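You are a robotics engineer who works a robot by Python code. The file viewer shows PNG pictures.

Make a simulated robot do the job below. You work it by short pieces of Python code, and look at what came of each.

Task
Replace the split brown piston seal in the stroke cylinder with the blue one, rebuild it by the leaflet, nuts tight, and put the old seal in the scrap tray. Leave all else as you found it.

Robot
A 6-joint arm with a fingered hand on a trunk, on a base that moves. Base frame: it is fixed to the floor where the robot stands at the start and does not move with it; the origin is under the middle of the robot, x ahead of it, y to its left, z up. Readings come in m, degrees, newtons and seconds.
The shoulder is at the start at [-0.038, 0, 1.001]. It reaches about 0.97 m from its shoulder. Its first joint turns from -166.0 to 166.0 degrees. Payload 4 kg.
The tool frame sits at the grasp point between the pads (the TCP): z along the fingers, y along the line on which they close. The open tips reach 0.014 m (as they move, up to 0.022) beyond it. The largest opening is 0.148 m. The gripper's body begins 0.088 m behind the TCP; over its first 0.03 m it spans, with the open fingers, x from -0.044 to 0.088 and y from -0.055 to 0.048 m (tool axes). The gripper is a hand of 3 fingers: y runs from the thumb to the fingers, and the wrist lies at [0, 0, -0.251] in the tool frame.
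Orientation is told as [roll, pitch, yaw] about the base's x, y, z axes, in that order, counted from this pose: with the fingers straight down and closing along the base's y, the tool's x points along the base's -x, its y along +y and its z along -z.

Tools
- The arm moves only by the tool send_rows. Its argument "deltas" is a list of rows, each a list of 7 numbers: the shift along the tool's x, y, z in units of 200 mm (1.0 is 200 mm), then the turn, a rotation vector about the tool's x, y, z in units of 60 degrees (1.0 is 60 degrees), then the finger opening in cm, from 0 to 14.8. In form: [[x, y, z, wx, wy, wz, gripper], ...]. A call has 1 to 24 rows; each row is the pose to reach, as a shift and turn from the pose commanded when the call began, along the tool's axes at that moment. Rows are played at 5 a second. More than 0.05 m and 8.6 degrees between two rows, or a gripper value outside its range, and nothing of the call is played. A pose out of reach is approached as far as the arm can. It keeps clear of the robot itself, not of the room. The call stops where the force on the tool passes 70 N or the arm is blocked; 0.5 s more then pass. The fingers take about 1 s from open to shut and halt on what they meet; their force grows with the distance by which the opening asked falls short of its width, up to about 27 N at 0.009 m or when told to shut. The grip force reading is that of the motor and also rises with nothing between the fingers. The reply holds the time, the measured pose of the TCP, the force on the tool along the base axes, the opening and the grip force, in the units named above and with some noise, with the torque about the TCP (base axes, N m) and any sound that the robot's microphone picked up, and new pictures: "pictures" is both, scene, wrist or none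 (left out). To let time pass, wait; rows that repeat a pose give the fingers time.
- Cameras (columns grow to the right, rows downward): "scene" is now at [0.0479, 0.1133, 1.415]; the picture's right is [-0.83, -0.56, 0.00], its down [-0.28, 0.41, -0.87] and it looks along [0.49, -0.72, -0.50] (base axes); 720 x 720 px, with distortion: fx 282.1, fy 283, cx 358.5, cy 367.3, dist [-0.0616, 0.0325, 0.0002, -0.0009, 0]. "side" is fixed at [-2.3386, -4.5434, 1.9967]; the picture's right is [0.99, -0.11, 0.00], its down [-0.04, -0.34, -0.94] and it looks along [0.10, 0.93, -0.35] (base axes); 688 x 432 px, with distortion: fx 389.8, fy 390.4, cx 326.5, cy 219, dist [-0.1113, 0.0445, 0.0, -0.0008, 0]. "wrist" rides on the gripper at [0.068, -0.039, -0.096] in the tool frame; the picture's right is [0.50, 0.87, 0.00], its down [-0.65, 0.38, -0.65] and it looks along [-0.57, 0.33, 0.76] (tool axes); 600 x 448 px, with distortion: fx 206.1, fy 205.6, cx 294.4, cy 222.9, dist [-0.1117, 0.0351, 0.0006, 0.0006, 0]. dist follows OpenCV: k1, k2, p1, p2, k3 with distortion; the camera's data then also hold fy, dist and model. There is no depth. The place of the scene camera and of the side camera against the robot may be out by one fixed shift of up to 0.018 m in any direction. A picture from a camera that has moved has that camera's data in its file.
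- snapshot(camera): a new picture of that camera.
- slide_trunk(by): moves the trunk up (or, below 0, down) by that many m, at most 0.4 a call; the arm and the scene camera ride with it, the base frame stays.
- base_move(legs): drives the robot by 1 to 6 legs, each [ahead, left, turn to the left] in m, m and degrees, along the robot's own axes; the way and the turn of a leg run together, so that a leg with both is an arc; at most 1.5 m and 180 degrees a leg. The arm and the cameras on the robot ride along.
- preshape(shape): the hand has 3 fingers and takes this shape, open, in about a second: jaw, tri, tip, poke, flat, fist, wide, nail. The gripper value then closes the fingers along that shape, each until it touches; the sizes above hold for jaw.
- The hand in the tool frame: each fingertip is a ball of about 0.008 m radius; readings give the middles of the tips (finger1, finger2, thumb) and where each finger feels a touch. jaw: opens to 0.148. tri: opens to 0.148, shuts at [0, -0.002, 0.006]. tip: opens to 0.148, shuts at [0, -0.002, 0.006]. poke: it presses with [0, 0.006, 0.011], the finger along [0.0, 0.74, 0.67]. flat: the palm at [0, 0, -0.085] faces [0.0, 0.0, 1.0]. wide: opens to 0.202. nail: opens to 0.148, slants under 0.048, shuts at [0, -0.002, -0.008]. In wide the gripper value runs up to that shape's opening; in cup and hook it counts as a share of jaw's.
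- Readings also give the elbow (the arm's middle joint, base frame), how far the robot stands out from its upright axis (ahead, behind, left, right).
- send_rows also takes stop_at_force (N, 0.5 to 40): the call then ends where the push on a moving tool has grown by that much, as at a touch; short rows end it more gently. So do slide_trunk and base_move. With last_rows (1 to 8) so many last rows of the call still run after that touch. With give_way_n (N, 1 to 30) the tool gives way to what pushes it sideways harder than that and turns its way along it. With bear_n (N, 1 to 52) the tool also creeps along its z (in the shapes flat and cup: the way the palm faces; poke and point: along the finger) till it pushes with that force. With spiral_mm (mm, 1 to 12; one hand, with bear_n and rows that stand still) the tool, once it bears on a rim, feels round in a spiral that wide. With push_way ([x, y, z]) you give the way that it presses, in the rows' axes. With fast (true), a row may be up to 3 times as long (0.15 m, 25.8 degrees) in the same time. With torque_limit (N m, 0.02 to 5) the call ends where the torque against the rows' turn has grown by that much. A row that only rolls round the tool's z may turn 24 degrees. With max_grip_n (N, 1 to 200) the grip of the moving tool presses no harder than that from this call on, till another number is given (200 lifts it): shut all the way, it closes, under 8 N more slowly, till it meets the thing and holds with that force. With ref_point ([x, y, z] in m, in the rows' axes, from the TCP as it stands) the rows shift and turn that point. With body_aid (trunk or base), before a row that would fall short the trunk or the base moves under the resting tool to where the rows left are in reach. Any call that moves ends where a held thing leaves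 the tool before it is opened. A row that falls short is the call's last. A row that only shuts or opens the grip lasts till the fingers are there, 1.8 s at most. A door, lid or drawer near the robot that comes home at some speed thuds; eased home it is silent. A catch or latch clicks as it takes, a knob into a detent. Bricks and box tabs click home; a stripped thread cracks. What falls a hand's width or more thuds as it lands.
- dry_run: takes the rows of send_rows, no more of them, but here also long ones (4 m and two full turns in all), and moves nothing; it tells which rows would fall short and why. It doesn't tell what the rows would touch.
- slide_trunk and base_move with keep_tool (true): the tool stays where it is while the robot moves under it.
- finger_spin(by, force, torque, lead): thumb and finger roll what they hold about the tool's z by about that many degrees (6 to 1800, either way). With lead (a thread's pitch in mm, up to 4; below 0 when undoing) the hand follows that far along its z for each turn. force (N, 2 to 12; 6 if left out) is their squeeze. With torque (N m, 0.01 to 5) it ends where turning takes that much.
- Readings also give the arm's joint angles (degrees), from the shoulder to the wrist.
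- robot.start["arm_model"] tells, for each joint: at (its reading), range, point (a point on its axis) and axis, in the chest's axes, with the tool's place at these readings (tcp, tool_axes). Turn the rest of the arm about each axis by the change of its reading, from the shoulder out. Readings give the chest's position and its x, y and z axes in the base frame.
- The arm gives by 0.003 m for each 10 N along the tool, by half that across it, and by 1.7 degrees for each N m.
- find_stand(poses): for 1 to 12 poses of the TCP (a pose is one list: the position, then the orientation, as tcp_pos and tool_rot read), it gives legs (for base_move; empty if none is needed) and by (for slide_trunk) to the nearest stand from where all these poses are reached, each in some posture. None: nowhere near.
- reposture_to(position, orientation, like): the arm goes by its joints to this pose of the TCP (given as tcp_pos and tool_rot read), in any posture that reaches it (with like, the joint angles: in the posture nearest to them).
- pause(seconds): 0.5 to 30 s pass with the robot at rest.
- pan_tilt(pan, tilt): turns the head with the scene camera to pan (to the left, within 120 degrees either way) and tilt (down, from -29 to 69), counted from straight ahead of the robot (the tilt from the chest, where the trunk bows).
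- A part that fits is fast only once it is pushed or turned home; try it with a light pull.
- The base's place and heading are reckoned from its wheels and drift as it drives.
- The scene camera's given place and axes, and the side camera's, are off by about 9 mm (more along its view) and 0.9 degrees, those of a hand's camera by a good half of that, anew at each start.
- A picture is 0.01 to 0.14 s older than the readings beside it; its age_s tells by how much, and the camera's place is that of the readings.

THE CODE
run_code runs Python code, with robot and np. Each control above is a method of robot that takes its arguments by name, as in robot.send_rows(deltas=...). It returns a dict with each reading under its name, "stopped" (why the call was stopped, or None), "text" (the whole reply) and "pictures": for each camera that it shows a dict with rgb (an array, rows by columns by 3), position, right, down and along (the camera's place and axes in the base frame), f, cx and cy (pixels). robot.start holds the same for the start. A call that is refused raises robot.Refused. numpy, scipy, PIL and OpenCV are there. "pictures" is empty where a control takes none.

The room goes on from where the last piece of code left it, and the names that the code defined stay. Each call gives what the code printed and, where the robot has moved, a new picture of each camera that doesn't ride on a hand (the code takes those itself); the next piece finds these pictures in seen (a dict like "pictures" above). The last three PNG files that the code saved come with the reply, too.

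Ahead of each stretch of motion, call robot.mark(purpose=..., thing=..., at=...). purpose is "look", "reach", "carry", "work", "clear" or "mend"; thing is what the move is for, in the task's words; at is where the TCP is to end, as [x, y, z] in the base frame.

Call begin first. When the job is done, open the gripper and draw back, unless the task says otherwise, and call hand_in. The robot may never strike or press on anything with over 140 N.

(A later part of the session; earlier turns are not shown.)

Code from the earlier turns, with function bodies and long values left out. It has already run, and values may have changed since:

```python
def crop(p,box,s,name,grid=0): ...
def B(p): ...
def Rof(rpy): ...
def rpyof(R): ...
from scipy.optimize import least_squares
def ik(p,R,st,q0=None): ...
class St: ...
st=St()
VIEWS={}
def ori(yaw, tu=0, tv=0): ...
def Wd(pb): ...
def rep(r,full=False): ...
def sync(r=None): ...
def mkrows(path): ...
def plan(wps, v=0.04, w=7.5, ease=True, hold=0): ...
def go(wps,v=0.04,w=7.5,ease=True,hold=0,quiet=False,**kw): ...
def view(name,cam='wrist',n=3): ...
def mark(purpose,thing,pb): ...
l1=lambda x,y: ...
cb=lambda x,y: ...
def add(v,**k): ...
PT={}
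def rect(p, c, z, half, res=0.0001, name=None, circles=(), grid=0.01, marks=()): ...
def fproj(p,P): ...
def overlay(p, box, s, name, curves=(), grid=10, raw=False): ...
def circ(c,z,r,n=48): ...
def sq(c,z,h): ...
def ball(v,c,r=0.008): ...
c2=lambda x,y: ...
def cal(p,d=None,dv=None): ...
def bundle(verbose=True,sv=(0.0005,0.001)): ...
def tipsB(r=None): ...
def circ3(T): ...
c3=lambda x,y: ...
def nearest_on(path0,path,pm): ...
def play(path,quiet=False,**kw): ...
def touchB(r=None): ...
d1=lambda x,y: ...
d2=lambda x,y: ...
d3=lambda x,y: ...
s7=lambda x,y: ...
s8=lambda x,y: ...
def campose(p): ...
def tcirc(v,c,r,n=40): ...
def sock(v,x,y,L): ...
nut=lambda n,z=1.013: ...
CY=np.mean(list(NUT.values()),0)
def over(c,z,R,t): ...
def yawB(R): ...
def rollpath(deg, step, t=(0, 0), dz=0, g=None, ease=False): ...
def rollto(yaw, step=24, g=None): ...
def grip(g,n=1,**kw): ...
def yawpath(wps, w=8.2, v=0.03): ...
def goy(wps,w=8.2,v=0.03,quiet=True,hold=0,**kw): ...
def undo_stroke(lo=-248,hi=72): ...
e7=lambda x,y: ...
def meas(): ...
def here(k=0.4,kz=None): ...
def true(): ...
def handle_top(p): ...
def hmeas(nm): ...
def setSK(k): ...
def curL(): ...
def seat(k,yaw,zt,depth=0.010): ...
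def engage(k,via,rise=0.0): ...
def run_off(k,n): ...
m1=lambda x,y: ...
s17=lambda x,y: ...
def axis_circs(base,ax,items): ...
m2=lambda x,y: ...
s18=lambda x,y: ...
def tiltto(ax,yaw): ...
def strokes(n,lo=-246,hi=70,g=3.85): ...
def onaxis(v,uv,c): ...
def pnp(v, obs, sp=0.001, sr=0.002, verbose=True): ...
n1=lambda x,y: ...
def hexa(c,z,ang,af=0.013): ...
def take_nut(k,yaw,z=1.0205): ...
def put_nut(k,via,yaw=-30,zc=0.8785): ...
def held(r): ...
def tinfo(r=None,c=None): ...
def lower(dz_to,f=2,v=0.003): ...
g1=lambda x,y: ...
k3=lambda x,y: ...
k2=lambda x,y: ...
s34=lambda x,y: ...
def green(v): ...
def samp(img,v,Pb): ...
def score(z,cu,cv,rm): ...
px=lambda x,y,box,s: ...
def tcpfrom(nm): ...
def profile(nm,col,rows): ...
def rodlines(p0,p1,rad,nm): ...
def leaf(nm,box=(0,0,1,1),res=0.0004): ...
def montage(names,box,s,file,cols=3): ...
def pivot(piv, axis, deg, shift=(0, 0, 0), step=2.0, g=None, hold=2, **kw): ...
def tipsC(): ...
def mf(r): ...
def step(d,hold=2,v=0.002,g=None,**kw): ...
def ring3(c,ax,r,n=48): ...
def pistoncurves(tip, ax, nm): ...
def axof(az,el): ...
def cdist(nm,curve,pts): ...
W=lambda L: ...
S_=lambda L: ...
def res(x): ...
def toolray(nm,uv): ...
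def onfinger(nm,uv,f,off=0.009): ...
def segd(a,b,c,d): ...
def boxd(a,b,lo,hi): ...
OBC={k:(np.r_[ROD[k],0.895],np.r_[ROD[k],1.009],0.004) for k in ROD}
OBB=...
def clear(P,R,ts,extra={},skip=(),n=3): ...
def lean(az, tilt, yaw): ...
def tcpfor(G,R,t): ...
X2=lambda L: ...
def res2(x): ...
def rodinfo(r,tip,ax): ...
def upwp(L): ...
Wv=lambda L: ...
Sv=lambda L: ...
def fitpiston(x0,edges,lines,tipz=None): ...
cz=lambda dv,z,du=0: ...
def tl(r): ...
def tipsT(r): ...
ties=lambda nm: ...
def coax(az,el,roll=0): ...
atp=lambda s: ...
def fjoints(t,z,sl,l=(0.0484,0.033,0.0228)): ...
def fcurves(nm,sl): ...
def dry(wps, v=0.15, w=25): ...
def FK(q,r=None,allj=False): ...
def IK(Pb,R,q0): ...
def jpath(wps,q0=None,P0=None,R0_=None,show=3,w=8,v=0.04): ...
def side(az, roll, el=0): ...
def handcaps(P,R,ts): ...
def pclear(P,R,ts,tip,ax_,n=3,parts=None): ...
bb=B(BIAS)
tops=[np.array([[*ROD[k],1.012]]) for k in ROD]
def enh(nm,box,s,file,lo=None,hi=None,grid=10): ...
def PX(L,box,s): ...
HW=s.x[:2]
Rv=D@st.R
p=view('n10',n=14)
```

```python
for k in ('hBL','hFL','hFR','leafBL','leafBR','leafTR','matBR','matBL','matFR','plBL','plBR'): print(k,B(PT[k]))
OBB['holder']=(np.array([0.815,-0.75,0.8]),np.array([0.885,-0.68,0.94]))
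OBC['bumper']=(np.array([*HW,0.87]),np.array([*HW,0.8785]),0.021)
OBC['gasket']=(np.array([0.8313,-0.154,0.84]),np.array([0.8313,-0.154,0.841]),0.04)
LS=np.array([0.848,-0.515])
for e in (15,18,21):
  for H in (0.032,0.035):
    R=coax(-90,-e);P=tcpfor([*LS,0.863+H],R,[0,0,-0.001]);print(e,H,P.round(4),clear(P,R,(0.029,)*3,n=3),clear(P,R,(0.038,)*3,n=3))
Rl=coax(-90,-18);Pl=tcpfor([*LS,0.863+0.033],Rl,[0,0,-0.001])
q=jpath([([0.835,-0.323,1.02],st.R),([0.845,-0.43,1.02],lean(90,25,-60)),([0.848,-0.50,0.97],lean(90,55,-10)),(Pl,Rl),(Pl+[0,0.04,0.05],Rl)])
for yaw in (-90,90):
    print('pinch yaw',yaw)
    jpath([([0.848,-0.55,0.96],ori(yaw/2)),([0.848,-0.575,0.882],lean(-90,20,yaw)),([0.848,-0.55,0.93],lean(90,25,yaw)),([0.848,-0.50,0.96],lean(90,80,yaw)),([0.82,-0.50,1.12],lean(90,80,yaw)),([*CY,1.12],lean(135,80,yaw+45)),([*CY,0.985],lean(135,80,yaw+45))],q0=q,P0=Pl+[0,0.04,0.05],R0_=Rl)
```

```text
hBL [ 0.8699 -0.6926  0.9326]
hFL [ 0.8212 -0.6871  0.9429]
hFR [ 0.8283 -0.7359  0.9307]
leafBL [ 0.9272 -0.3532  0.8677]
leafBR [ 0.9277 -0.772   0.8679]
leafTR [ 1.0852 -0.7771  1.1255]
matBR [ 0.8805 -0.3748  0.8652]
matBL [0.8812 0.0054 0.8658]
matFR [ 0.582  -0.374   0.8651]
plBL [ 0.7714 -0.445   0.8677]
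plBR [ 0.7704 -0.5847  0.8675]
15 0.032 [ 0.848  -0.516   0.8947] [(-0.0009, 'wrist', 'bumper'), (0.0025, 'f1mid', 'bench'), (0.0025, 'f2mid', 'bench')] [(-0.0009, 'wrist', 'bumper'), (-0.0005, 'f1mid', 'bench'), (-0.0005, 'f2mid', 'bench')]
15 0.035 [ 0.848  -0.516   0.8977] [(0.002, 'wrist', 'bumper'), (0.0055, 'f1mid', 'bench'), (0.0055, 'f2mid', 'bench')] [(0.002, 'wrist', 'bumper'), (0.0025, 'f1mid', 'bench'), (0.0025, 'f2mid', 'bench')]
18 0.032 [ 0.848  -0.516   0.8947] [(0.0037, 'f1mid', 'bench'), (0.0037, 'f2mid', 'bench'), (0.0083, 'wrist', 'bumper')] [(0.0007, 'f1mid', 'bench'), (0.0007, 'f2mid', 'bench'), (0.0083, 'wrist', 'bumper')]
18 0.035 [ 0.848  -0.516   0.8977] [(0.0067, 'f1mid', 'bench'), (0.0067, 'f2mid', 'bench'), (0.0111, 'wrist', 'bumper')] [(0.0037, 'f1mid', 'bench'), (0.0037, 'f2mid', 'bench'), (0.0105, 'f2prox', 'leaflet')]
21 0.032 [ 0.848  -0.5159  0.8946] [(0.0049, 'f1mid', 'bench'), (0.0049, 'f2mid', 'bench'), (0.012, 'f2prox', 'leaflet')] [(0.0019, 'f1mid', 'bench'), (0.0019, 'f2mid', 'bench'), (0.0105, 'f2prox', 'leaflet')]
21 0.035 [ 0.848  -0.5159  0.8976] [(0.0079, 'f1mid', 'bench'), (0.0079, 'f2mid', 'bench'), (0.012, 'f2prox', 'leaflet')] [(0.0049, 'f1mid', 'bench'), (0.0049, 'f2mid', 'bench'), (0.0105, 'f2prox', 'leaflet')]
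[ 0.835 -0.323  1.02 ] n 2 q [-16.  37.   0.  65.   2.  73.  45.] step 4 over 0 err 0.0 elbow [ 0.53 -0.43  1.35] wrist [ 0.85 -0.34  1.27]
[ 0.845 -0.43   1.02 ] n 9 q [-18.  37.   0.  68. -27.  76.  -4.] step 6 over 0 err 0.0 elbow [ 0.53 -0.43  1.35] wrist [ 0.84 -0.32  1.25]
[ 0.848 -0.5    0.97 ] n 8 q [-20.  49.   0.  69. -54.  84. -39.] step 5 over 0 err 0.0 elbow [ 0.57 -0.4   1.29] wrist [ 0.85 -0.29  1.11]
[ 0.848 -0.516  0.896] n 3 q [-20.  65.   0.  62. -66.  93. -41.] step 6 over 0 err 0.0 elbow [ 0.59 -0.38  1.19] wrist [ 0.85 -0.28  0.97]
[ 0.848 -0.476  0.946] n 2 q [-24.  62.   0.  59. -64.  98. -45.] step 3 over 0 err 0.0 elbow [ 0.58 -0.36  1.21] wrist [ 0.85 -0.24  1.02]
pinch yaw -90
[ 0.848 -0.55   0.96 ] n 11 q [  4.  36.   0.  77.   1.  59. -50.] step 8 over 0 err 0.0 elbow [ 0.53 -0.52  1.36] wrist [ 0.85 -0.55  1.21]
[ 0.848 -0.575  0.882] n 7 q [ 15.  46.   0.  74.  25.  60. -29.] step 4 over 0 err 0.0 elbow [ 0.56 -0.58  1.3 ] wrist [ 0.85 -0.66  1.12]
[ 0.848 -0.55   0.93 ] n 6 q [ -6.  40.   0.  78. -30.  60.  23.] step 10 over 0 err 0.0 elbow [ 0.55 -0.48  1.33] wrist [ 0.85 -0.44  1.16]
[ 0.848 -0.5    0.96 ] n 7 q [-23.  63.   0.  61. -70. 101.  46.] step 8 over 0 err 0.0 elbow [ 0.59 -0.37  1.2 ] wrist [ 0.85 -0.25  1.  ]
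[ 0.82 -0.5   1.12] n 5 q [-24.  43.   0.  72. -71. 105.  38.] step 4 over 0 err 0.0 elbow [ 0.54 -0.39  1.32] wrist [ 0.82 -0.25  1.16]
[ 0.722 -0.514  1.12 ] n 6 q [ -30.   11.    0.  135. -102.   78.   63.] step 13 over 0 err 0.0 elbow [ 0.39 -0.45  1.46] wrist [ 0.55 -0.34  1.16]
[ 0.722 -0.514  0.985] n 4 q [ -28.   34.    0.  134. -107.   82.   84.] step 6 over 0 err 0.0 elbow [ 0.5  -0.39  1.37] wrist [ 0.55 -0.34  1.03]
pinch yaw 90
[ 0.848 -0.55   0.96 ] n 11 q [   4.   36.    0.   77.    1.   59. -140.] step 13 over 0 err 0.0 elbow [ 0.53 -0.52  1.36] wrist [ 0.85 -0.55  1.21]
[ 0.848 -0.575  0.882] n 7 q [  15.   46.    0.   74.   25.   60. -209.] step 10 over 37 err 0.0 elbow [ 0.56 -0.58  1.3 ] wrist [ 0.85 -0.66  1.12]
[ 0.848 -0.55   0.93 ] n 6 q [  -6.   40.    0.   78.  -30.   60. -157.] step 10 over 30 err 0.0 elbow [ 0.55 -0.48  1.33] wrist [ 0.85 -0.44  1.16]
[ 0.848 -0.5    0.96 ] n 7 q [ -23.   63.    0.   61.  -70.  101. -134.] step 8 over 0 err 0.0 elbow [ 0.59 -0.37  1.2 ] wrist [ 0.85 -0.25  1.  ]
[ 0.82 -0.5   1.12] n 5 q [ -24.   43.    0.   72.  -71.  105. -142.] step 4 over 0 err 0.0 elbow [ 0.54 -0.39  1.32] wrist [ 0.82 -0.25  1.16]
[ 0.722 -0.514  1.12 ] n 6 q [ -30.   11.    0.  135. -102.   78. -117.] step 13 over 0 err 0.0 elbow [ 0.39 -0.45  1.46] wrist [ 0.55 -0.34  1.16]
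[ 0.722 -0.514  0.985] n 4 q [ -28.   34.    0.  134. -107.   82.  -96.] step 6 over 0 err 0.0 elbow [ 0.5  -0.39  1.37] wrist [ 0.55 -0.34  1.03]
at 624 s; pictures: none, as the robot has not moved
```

```python
Rl=coax(-90,-18);Pl=tcpfor([*LS,0.863+0.033],Rl,[0,0,-0.001])-bb
mark('carry','piston',Pl)
c=B(st.p)
r=go([(c+[0,0,0.03],Rv,0)],v=0.006,quiet=True);rep(r)
if not r['stopped']:
    r=go([(c+[0.002,-0.005,0.052],Rv,0),([0.845,-0.42,1.02],lean(90,25,-62),0),([0.848,-0.495,0.975],lean(90,56,-12),0),(Pl+[0,0,0.036],Rl,0)],v=0.018,w=6.5,quiet=True,hold=1);rep(r,True)
p=view('n11',n=8);crop(p,(200,90,380,290),5.5,'a.png',10)
p=view('n11s','scene',n=6);crop(p,(310,400,460,500),7,'b.png',10)
```

```text
t 625.6 tcpB [ 0.8361 -0.3237  0.9945] rotB [  -5.5    0.9 -120.1] F_B [-0.1 -0.1 -3.7] T_B [ 0.02 -0.03 -0.03] w 0.038 ff 20.0 stop None
   | touch: [[0.0201, 0.008, -0.0019], [-0.0199, 0.0098, -0.0016], [-0.0006, -0.0262, -0.0076]]
   | joints allow a turn about the tool's z of: [120.0, -210.0]
t 631.5 tcpB [ 0.8491 -0.5148  0.9291] rotB [-71.9  -0.1  -0.1] F_B [-0.9  0.3 -3.3] T_B [ 0.02 -0.01 -0.03] w 0.0377 ff 19.7 stop None
   | fingertips: [[0.0219, 0.0138, -0.009], [-0.0233, 0.0128, -0.0096], [0.0, -0.0284, -0.0069]]
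   | touch: [[0.0186, 0.0089, -0.0021], [-0.0197, 0.0099, -0.0018], [0.0001, -0.0255, -0.0052]]
   | joint angles: [-20.6, 61.1, 0.0, 63.3, -65.3, 93.6, -43.3]
   | joints allow a turn about the tool's z of: [210.0, -120.0]
at 632 s; pictures: scene, side, a.png, b.png
```

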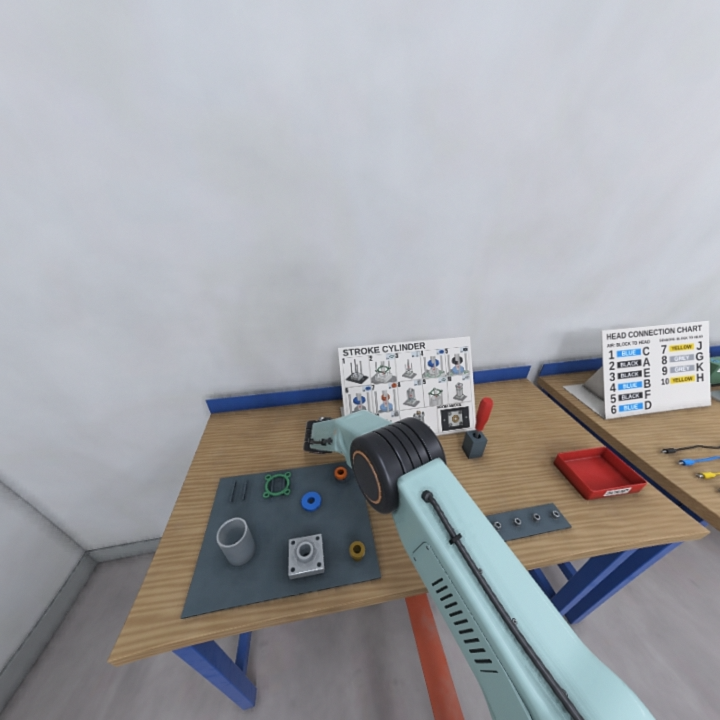

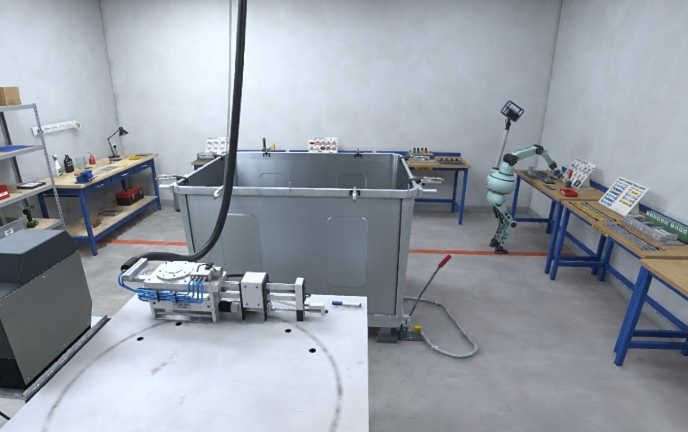

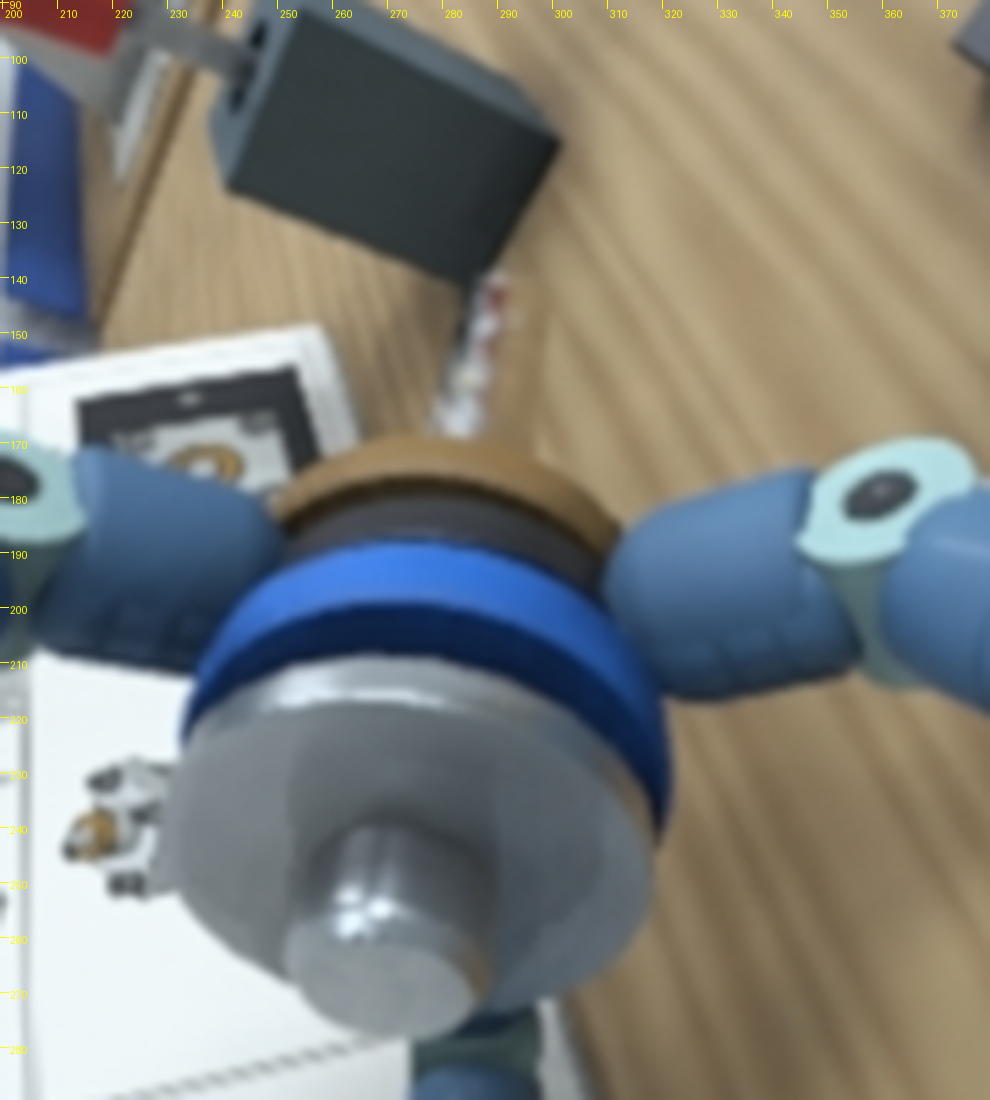

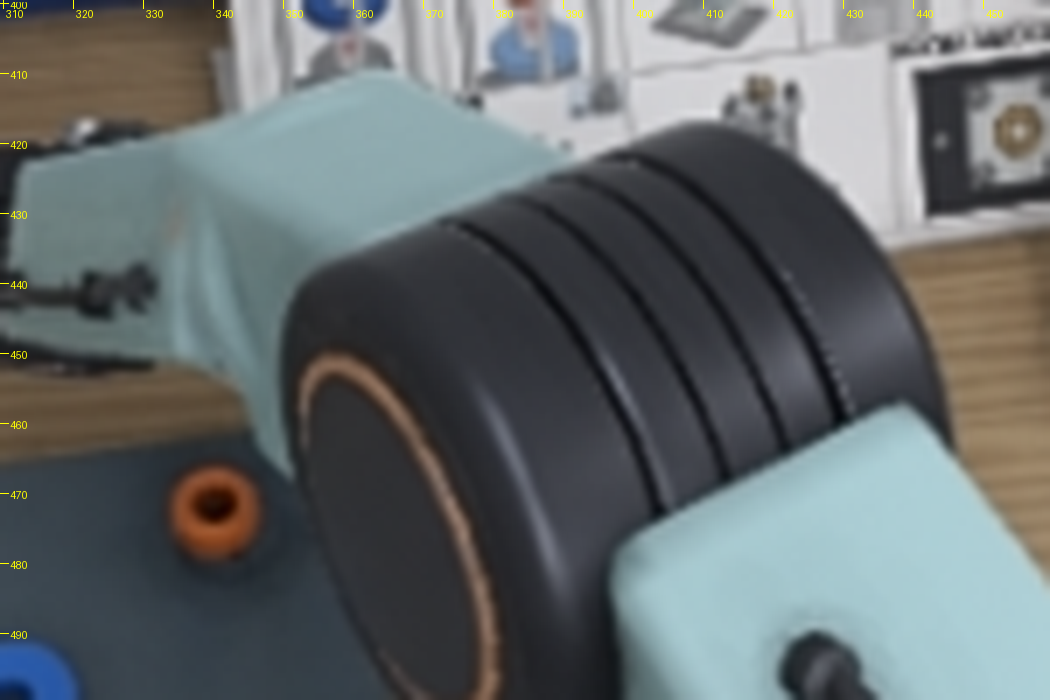

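```python
r=go([(Pl+[0,0,0.015],Rl,0)],v=0.005,quiet=True,stop_at_force=3,max_grip_n=12);rep(r)
if not r['stopped']:
    r=go([(Pl+[0,0,0.001],Rl,0)],v=0.002,ease=False,quiet=True,stop_at_force=4,hold=1);rep(r,True)
print(Pl)
p=view('n12',n=8);crop(p,(170,60,470,290),3.6,'a.png',10)
```

```text
t 633.0 tcpB [ 0.847 -0.514  0.91 ] rotB [-71.7   0.   -0.3] F_B [ 0.8  0.1 -2.7] T_B [ 0.05 -0.01 -0.02] w 0.0385 ff 12.1 stop None
   | touch: [[0.0183, 0.0092, -0.0036], [-0.0203, 0.0125, -0.0026], [-0.0003, -0.0251, -0.0067]]
   | joints allow a turn about the tool's z of: [210.0, -130.0]
t 635.0 tcpB [ 0.8472 -0.5154  0.8953] rotB [-71.7   0.   -0.3] F_B [-0.2  0.5 -3.1] T_B [-0.02  0.01 -0.04] w 0.0386 ff 12.2 stop None
   | fingertips: [[0.0224, 0.0123, -0.0095], [-0.0245, 0.0137, -0.0089], [-0.0004, -0.0292, -0.0071]]
   | touch: [[0.0188, 0.0093, -0.0038], [-0.0195, 0.0103, -0.002], [-0.0004, -0.0247, -0.0061]]
   | joint angles: [-20.5, 64.8, 0.0, 61.6, -65.3, 92.7, -41.4]
   | joints allow a turn about the tool's z of: [210.0, -130.0]
[ 0.8469 -0.5156  0.8949]
at 635 s; pictures: scene, side, a.png
```

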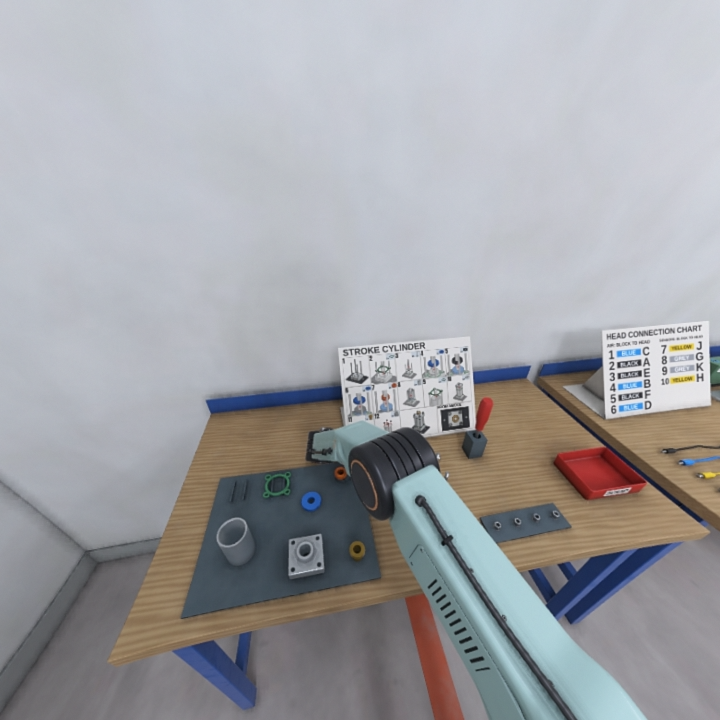

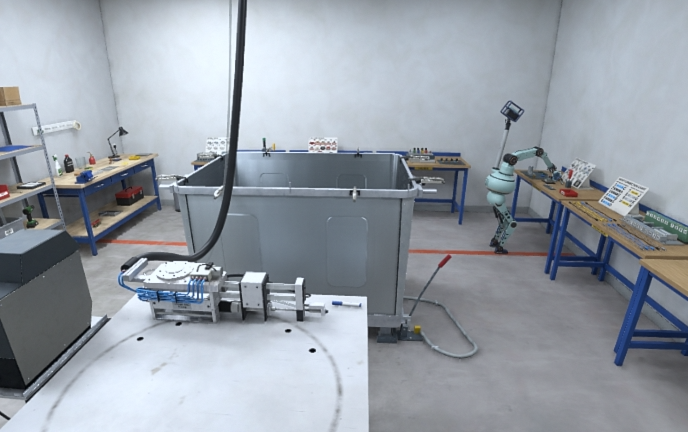

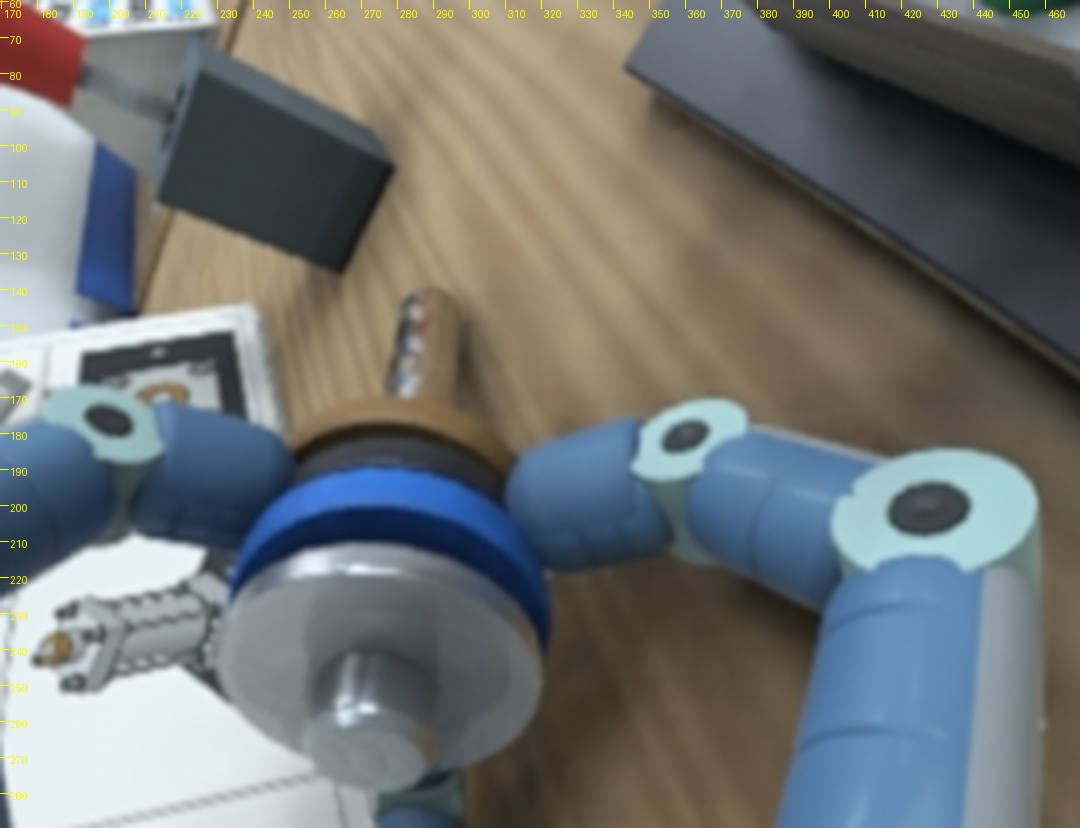

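```python
mark('clear','piston',Pl+[0,0,0.08])
c=B(st.p)
r=play([(Wd(c+[0,0,dz]),Rl,g) for dz,g in [(-0.001,4.3),(-0.001,4.7),(-0.001,5.1),(-0.001,5.5),(0,5.9),(0,6.3),(0.001,6.7),(0.002,7.1),(0.003,7.3),(0.004,7.3)]],quiet=True);rep(r,True)
p=view('n13',n=8);crop(p,(170,60,470,290),3.6,'a.png',10)
```

```text
t 638.4 tcpB [ 0.848  -0.5157  0.8994] rotB [-71.8  -0.1  -0.1] F_B [-0.5  1.  -0.3] T_B [-0.01 -0.01  0.03] w 0.0733 ff 0.2 stop None
   | fingertips: [[0.0392, 0.0228, 0.0049], [-0.0381, 0.0212, 0.0058], [0.0007, -0.0451, 0.0063]]
   | joint angles: [-20.4, 64.4, 0.0, 61.7, -65.3, 92.7, -41.7]
   | joints allow a turn about the tool's z of: [210.0, -130.0]
at 638 s; pictures: scene, side, a.png
```

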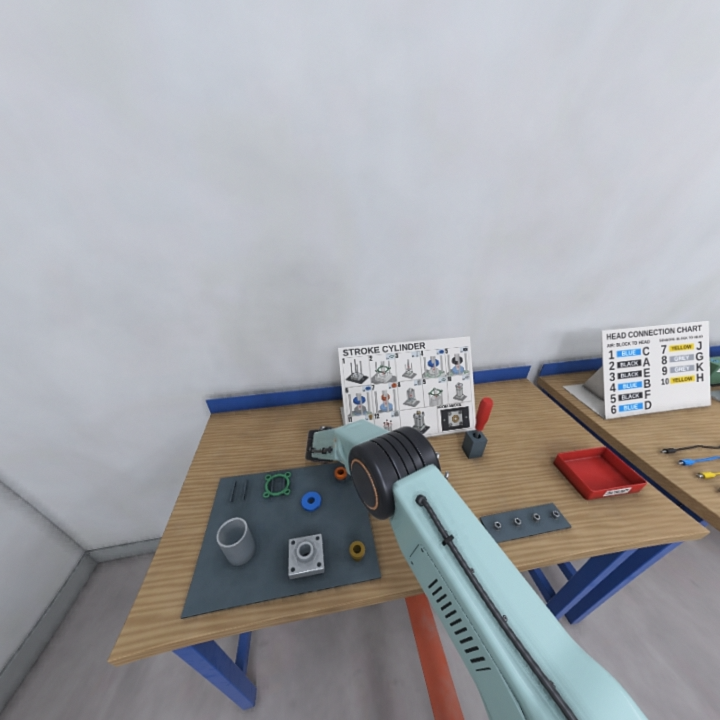

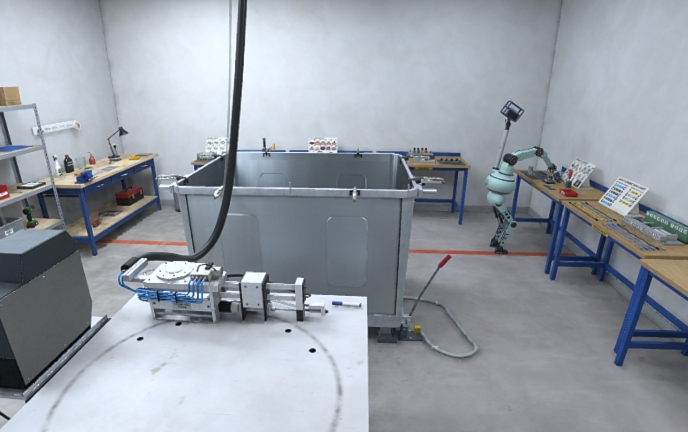

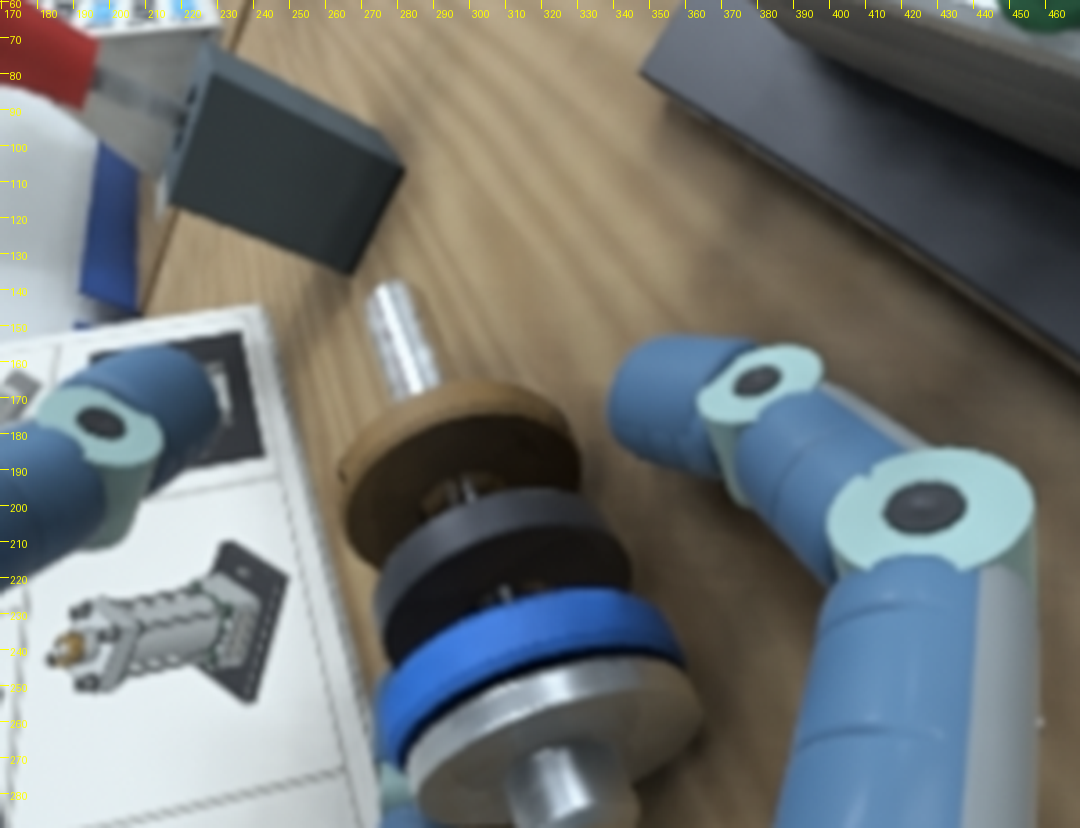

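```python
p=view('n14',n=10);crop(p,(240,120,400,330),5.5,'a.png',10);crop(p,(0,0,600,448),2,'b.png',50)
print(np.abs(VIEWS['n14']['rgb'].astype(float)-VIEWS['n13']['rgb'])[130:300,260:370].mean(),np.abs(VIEWS['n14']['rgb'].astype(float)-VIEWS['n13']['rgb'])[60:130,200:300].mean())
```

```text
2.8759001782531195 3.3128571428571427
at 638 s; pictures: a.png, b.png
```

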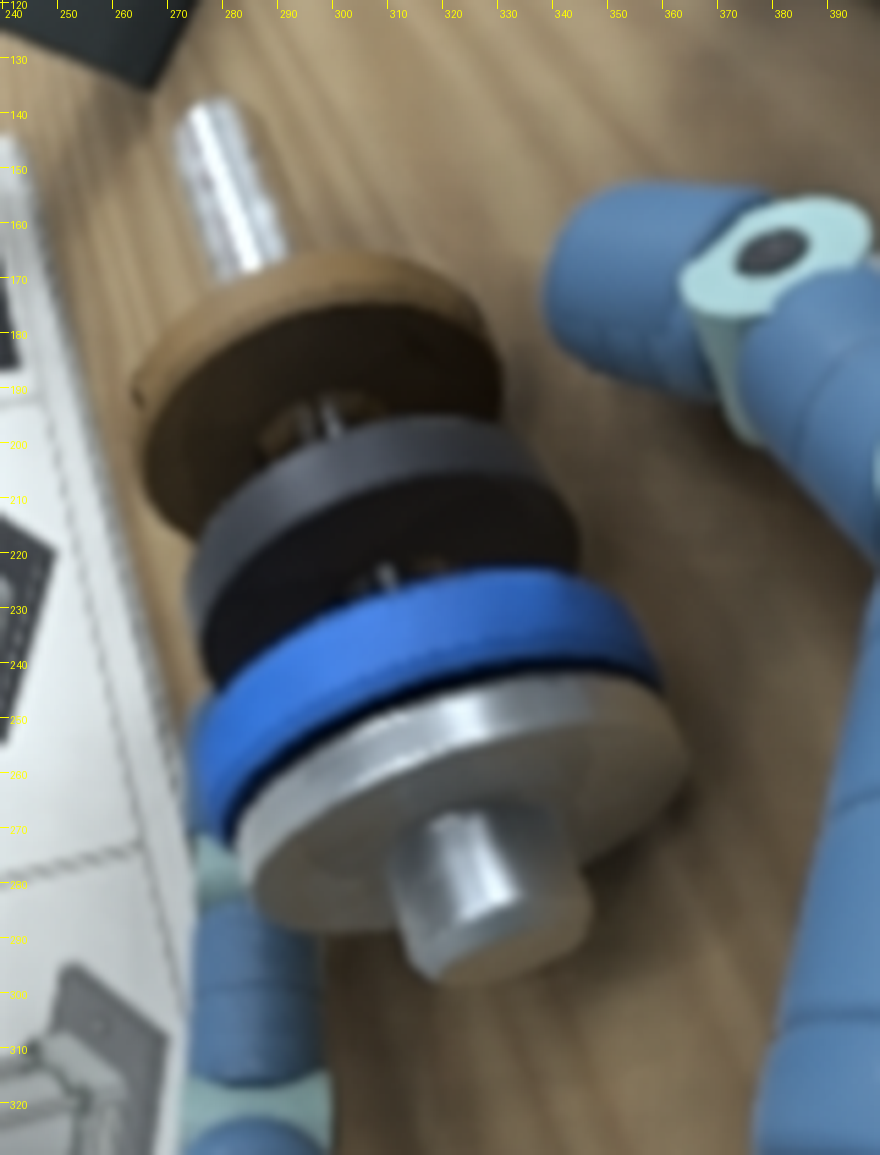

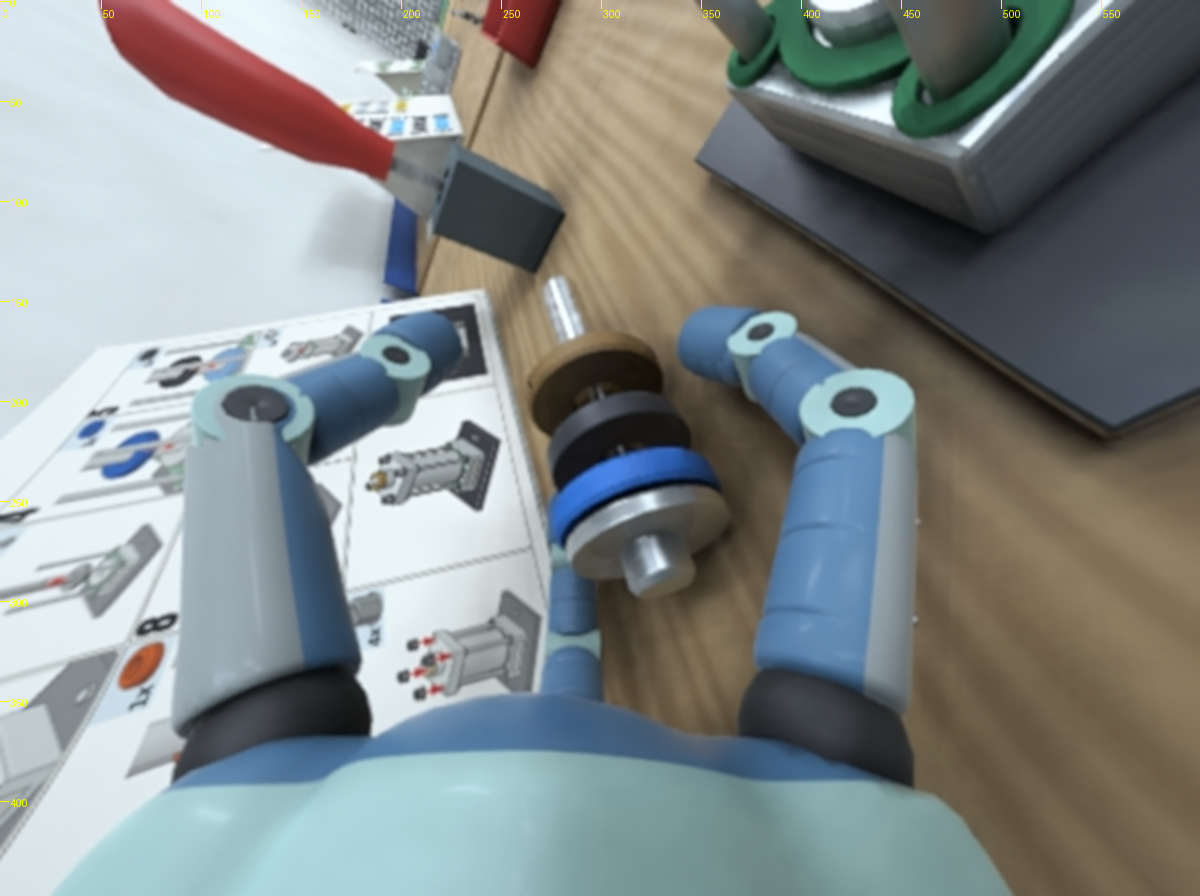

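```python
b_=(240,120)
E=[('n14','fl',PX([(250,900),(275,850),(350,790),(450,750),(560,730),(640,730),(686,755),(660,810),(590,865),(380,932),(300,928)],b_,5.5)),
 ('n14','bb',PX([(142,470),(165,405),(230,345),(310,310),(390,303),(460,325),(500,380),(160,505),(195,540)],b_,5.5)),
 ('n14','db',PX([(200,640),(230,575),(310,510),(400,477),(480,475),(545,495),(578,540)],b_,5.5)),
 ('n14','bd',PX([(225,690),(300,625),(400,585),(500,568),(580,580),(640,630)],b_,5.5)),
 ('n14','tp',PX([(178,135),(195,103),(225,98),(250,120)],b_,5.5))]
LN=[('n14',PX([(178,170),(195,235),(210,285),(268,160),(285,205),(300,245)],b_,5.5))]
def f(x):
    tip=x[:3];a_=axof(x[3],x[4]);at=lambda z:tip-a_*(1.031-z)
    G={'fl':(0.9035,0.023),'bb':(x[5],0.0243),'db':(x[6],0.023),'bd':(x[7],0.0243),'tp':(1.030,0.0075)};o=[]
    for nm,k,pts in E: o+=list(cdist(nm,ring3(at(G[k][0]),a_,G[k][1],90),pts))
    for nm,pts in LN: o+=list(np.minimum(*[cdist(nm,l,pts) for l in rodlines(at(0.94),at(1.04),0.008,nm)]))
    return np.r_[o,(at(0.913)[2]-0.8875)/0.0007,(at(x[5]+0.005)[2]-0.8875)/0.0007]
s=least_squares(f,[0.845,-0.605,0.8875,-92,0,0.953,0.933,0.919],x_scale=[.001]*3+[1]*2+[.001]*3,loss='soft_l1');print(s.x,np.abs(s.fun).mean())
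Lt=s.x[:3];La=axof(*s.x[3:5]);print('stack',Lt-La*(1.031-0.913))
c=B(st.p)
mark('reach','piston',Lt-La*0.026)
go([(c+[0,0,0.035],Rl,7.3),([0.848,-0.535,0.975],lean(90,45,-20),7.3),([0.846,-0.56,0.99],lean(90,15,-60),7.3)],v=0.02,w=8,quiet=True)
r=robot.preshape(shape='jaw');st.r=r;st.g=14.8
Gp=Lt-La*0.026;azp=np.degrees(np.arctan2(La[1],La[0]))
r=go([(Gp+[0,0,0.065],lean(azp,8,azp),4.9)],v=0.015,w=7,quiet=True,hold=2);rep(r,True)
p=view('n15',n=8);crop(p,(100,0,500,300),2.8,'a.png',20)
p=view('n15s','scene',n=6);crop(p,(380,390,500,490),9,'b.png',10)
```

```text
[  0.844   -0.6014   0.8855 -94.1844   0.2443   0.9578   0.9325   0.9198] 0.8404741013791751
stack [ 0.8526 -0.4837  0.885 ]
t 644.8 tcpB [ 0.8469 -0.575   0.9511] rotB [  0.    8.2 -94.2] F_B [0.4 0.2 0.4] T_B [-0.01 -0.03  0.  ] w 0.0492 ff 0.0 stop None
   | mean force: [-0.03, 0.18, -0.11]
   | fingertips: [[0.0249, 0.0136, 0.0047], [-0.0236, 0.0138, 0.0049], [0.0003, -0.0337, 0.0047]]
   | joint angles: [10.2, 37.5, 0.0, 75.8, 11.1, 59.9, -12.1]
   | joints allow a turn about the tool's z of: [180.0, -160.0]
at 645 s; pictures: scene, side, a.png, b.png
```

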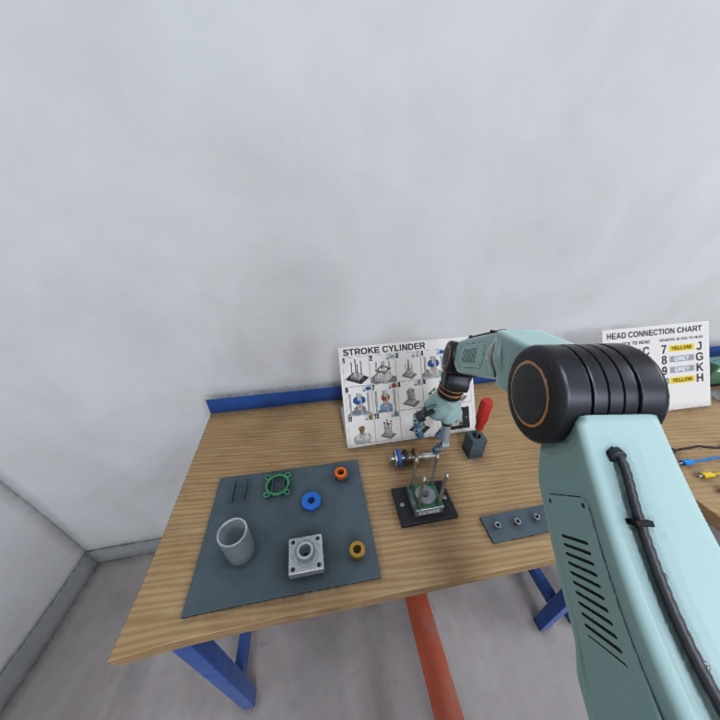

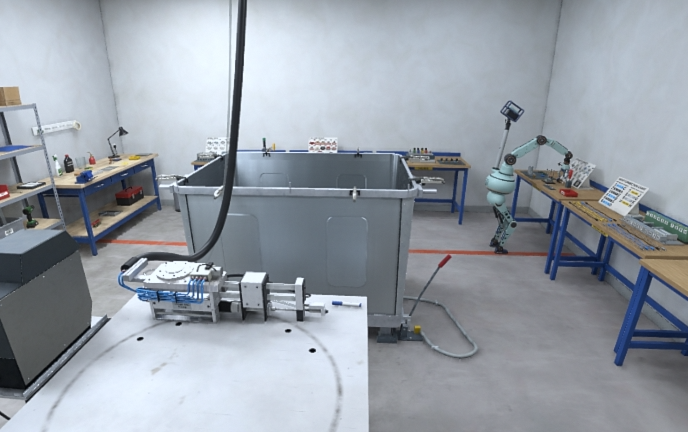

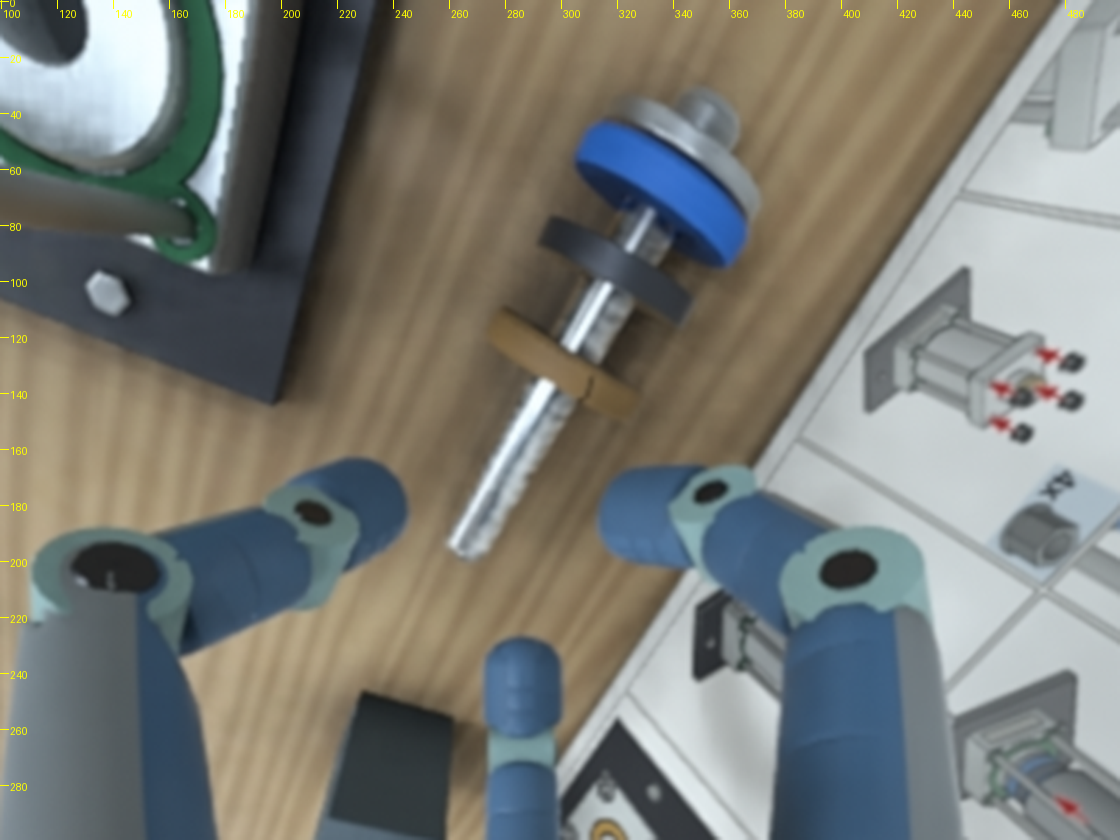

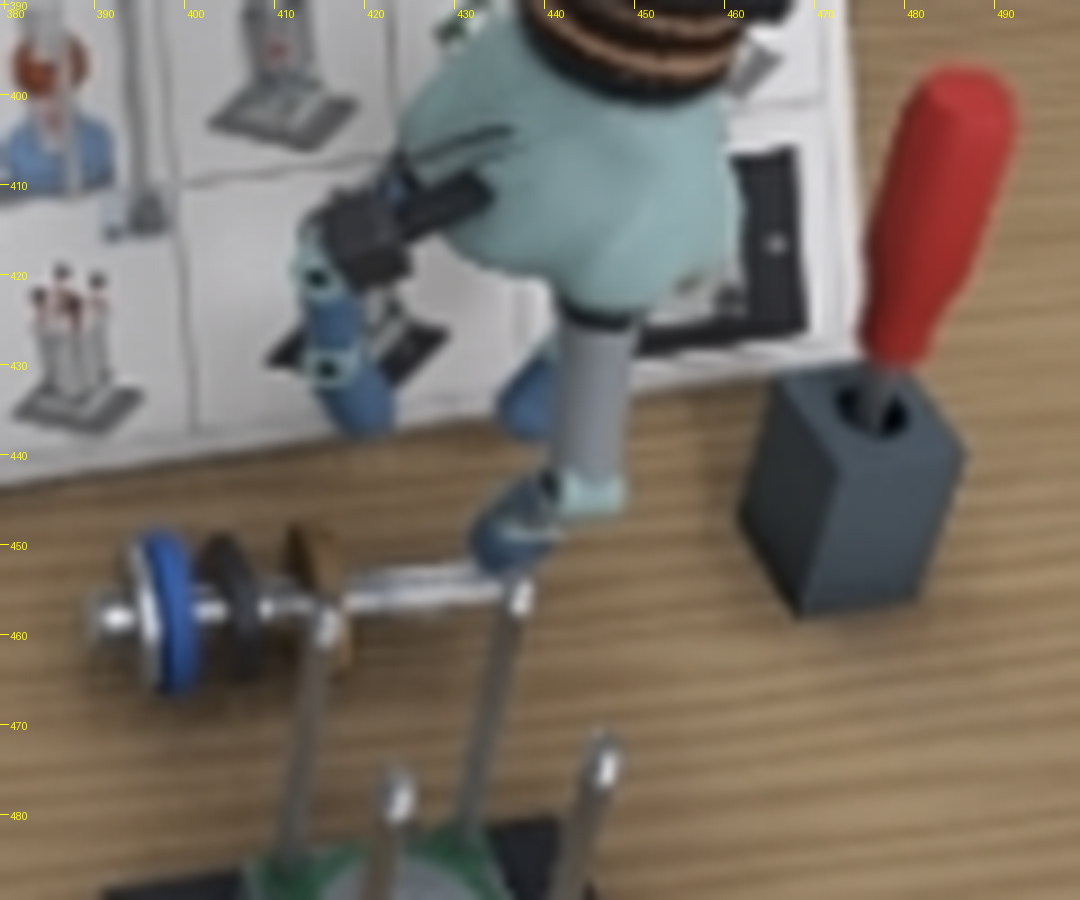

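```python
crop(VIEWS['n15'],(250,20,380,210),6,'a.png',10)
overlay('n15',(110,60,230,160),8,'b.png',[B(PT['boltR']),B(PT['plBR'])])
```

```text
at 645 s; pictures: a.png, b.png
```

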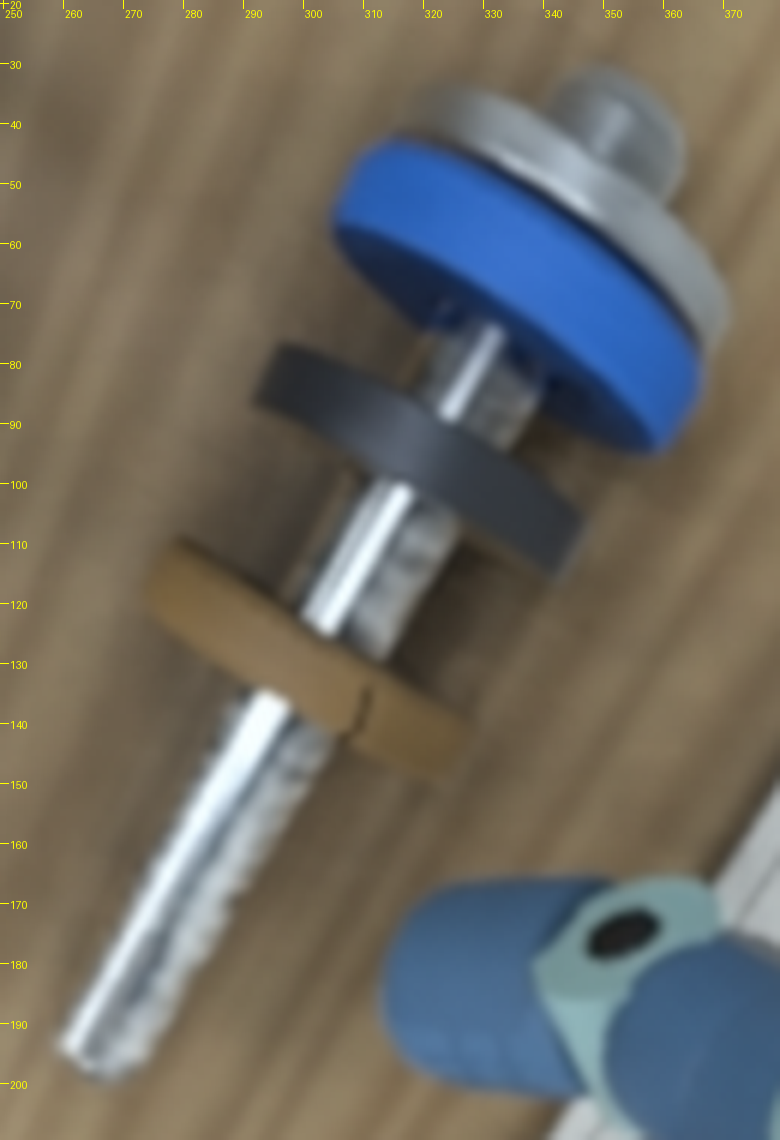

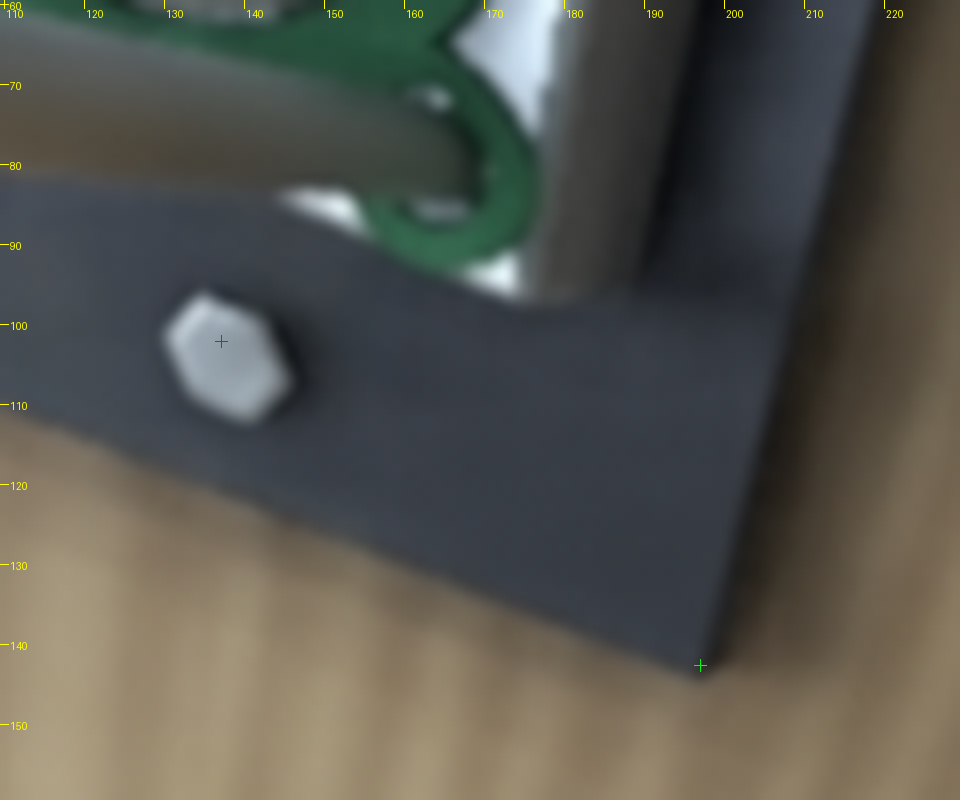

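```python
pnp('n15',[('boltR',(137.9,104.1)),('plBR',(197.3,143.8))]);P15,e15=tcpfrom('n15');print(P15,e15,B(st.p))
b_=(250,20)
E=[('bf',[(335,222),(400,243),(480,290),(560,350),(620,405),(660,448),(360,272),(420,325),(580,428),(640,452)]),('bb',[(390,137),(450,150),(540,205),(630,280),(695,355)]),
 ('fl',[(420,98),(460,87),(520,110),(600,165),(680,230),(730,305)]),('se',[(550,100),(580,68),(620,68),(670,110),(685,150)]),
 ('wb',[(180,542),(290,598),(380,658),(470,725)]),('wf',[(145,603),(230,675),(330,730),(440,783)]),('tp',[(58,1045),(100,1080),(140,1068)])]
E=[('n15',k,PX(v,b_,6)) for k,v in E]
LN=[('n15',PX([(335,750),(270,860),(205,960),(150,1050),(345,478),(285,590),(455,535),(395,645)],b_,6))]
def f(x):
    tip=x[:3];a_=axof(x[3],x[4]);at=lambda z:tip-a_*(1.031-z)
    G={'bf':(x[5],0.0243),'bb':(x[6],0.0243),'fl':(x[7],0.023),'se':(x[8],0.007),'wb':(x[9],0.0243),'wf':(x[10],0.0243),'tp':(1.0305,0.007)};o=[]
    for nm,k,pts in E: o+=list(cdist(nm,ring3(at(G[k][0]),a_,G[k][1],90),pts))
    for nm,pts in LN: o+=list(np.minimum(*[cdist(nm,l,pts) for l in rodlines(at(0.92),at(1.04),0.008,nm)]))
    return np.r_[o,(at(0.913)[2]-0.887)/0.0007,(at(x[9]+0.004)[2]-0.887)/0.0007]
s=least_squares(f,[*Lt,-94,0,0.919,0.910,0.902,0.891,0.96,0.968],x_scale=[.001]*3+[1]*2+[.001]*6,loss='soft_l1');print(s.x,np.abs(s.fun).mean())
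Lt=s.x[:3];La=axof(*s.x[3:5]);at=lambda z:Lt-La*(1.031-z)
cv=lambda nm:rodlines(at(0.92),at(1.031),0.008,nm)+[ring3(at(1.031),La,0.007),ring3(at(s.x[5]),La,0.0243),ring3(at(s.x[7]),La,0.023),ring3(at(s.x[8]),La,0.007),ring3(at(s.x[10]),La,0.0243)]
overlay('n15',(240,20,380,210),6,'a.png',cv('n15'));overlay('n15s',(380,435,450,480),14,'b.png',cv('n15s')+tops)
```

```text
n15 dv [ 0.3 -0.6 -0.9] [ 0.03 -0.01  0.03] res [[-0.1, -0.2], [0.1, 0.2]]
[ 0.848  -0.5757  0.9509] [  0.0195   8.1911 -94.0901] [ 0.8459 -0.5754  0.9504]
[  0.843   -0.6011   0.8848 -94.4335  -1.2574   0.921    0.912    0.9057   0.8936   0.9605   0.9676] 0.5812025318753467
at 645 s; pictures: a.png, b.png
```

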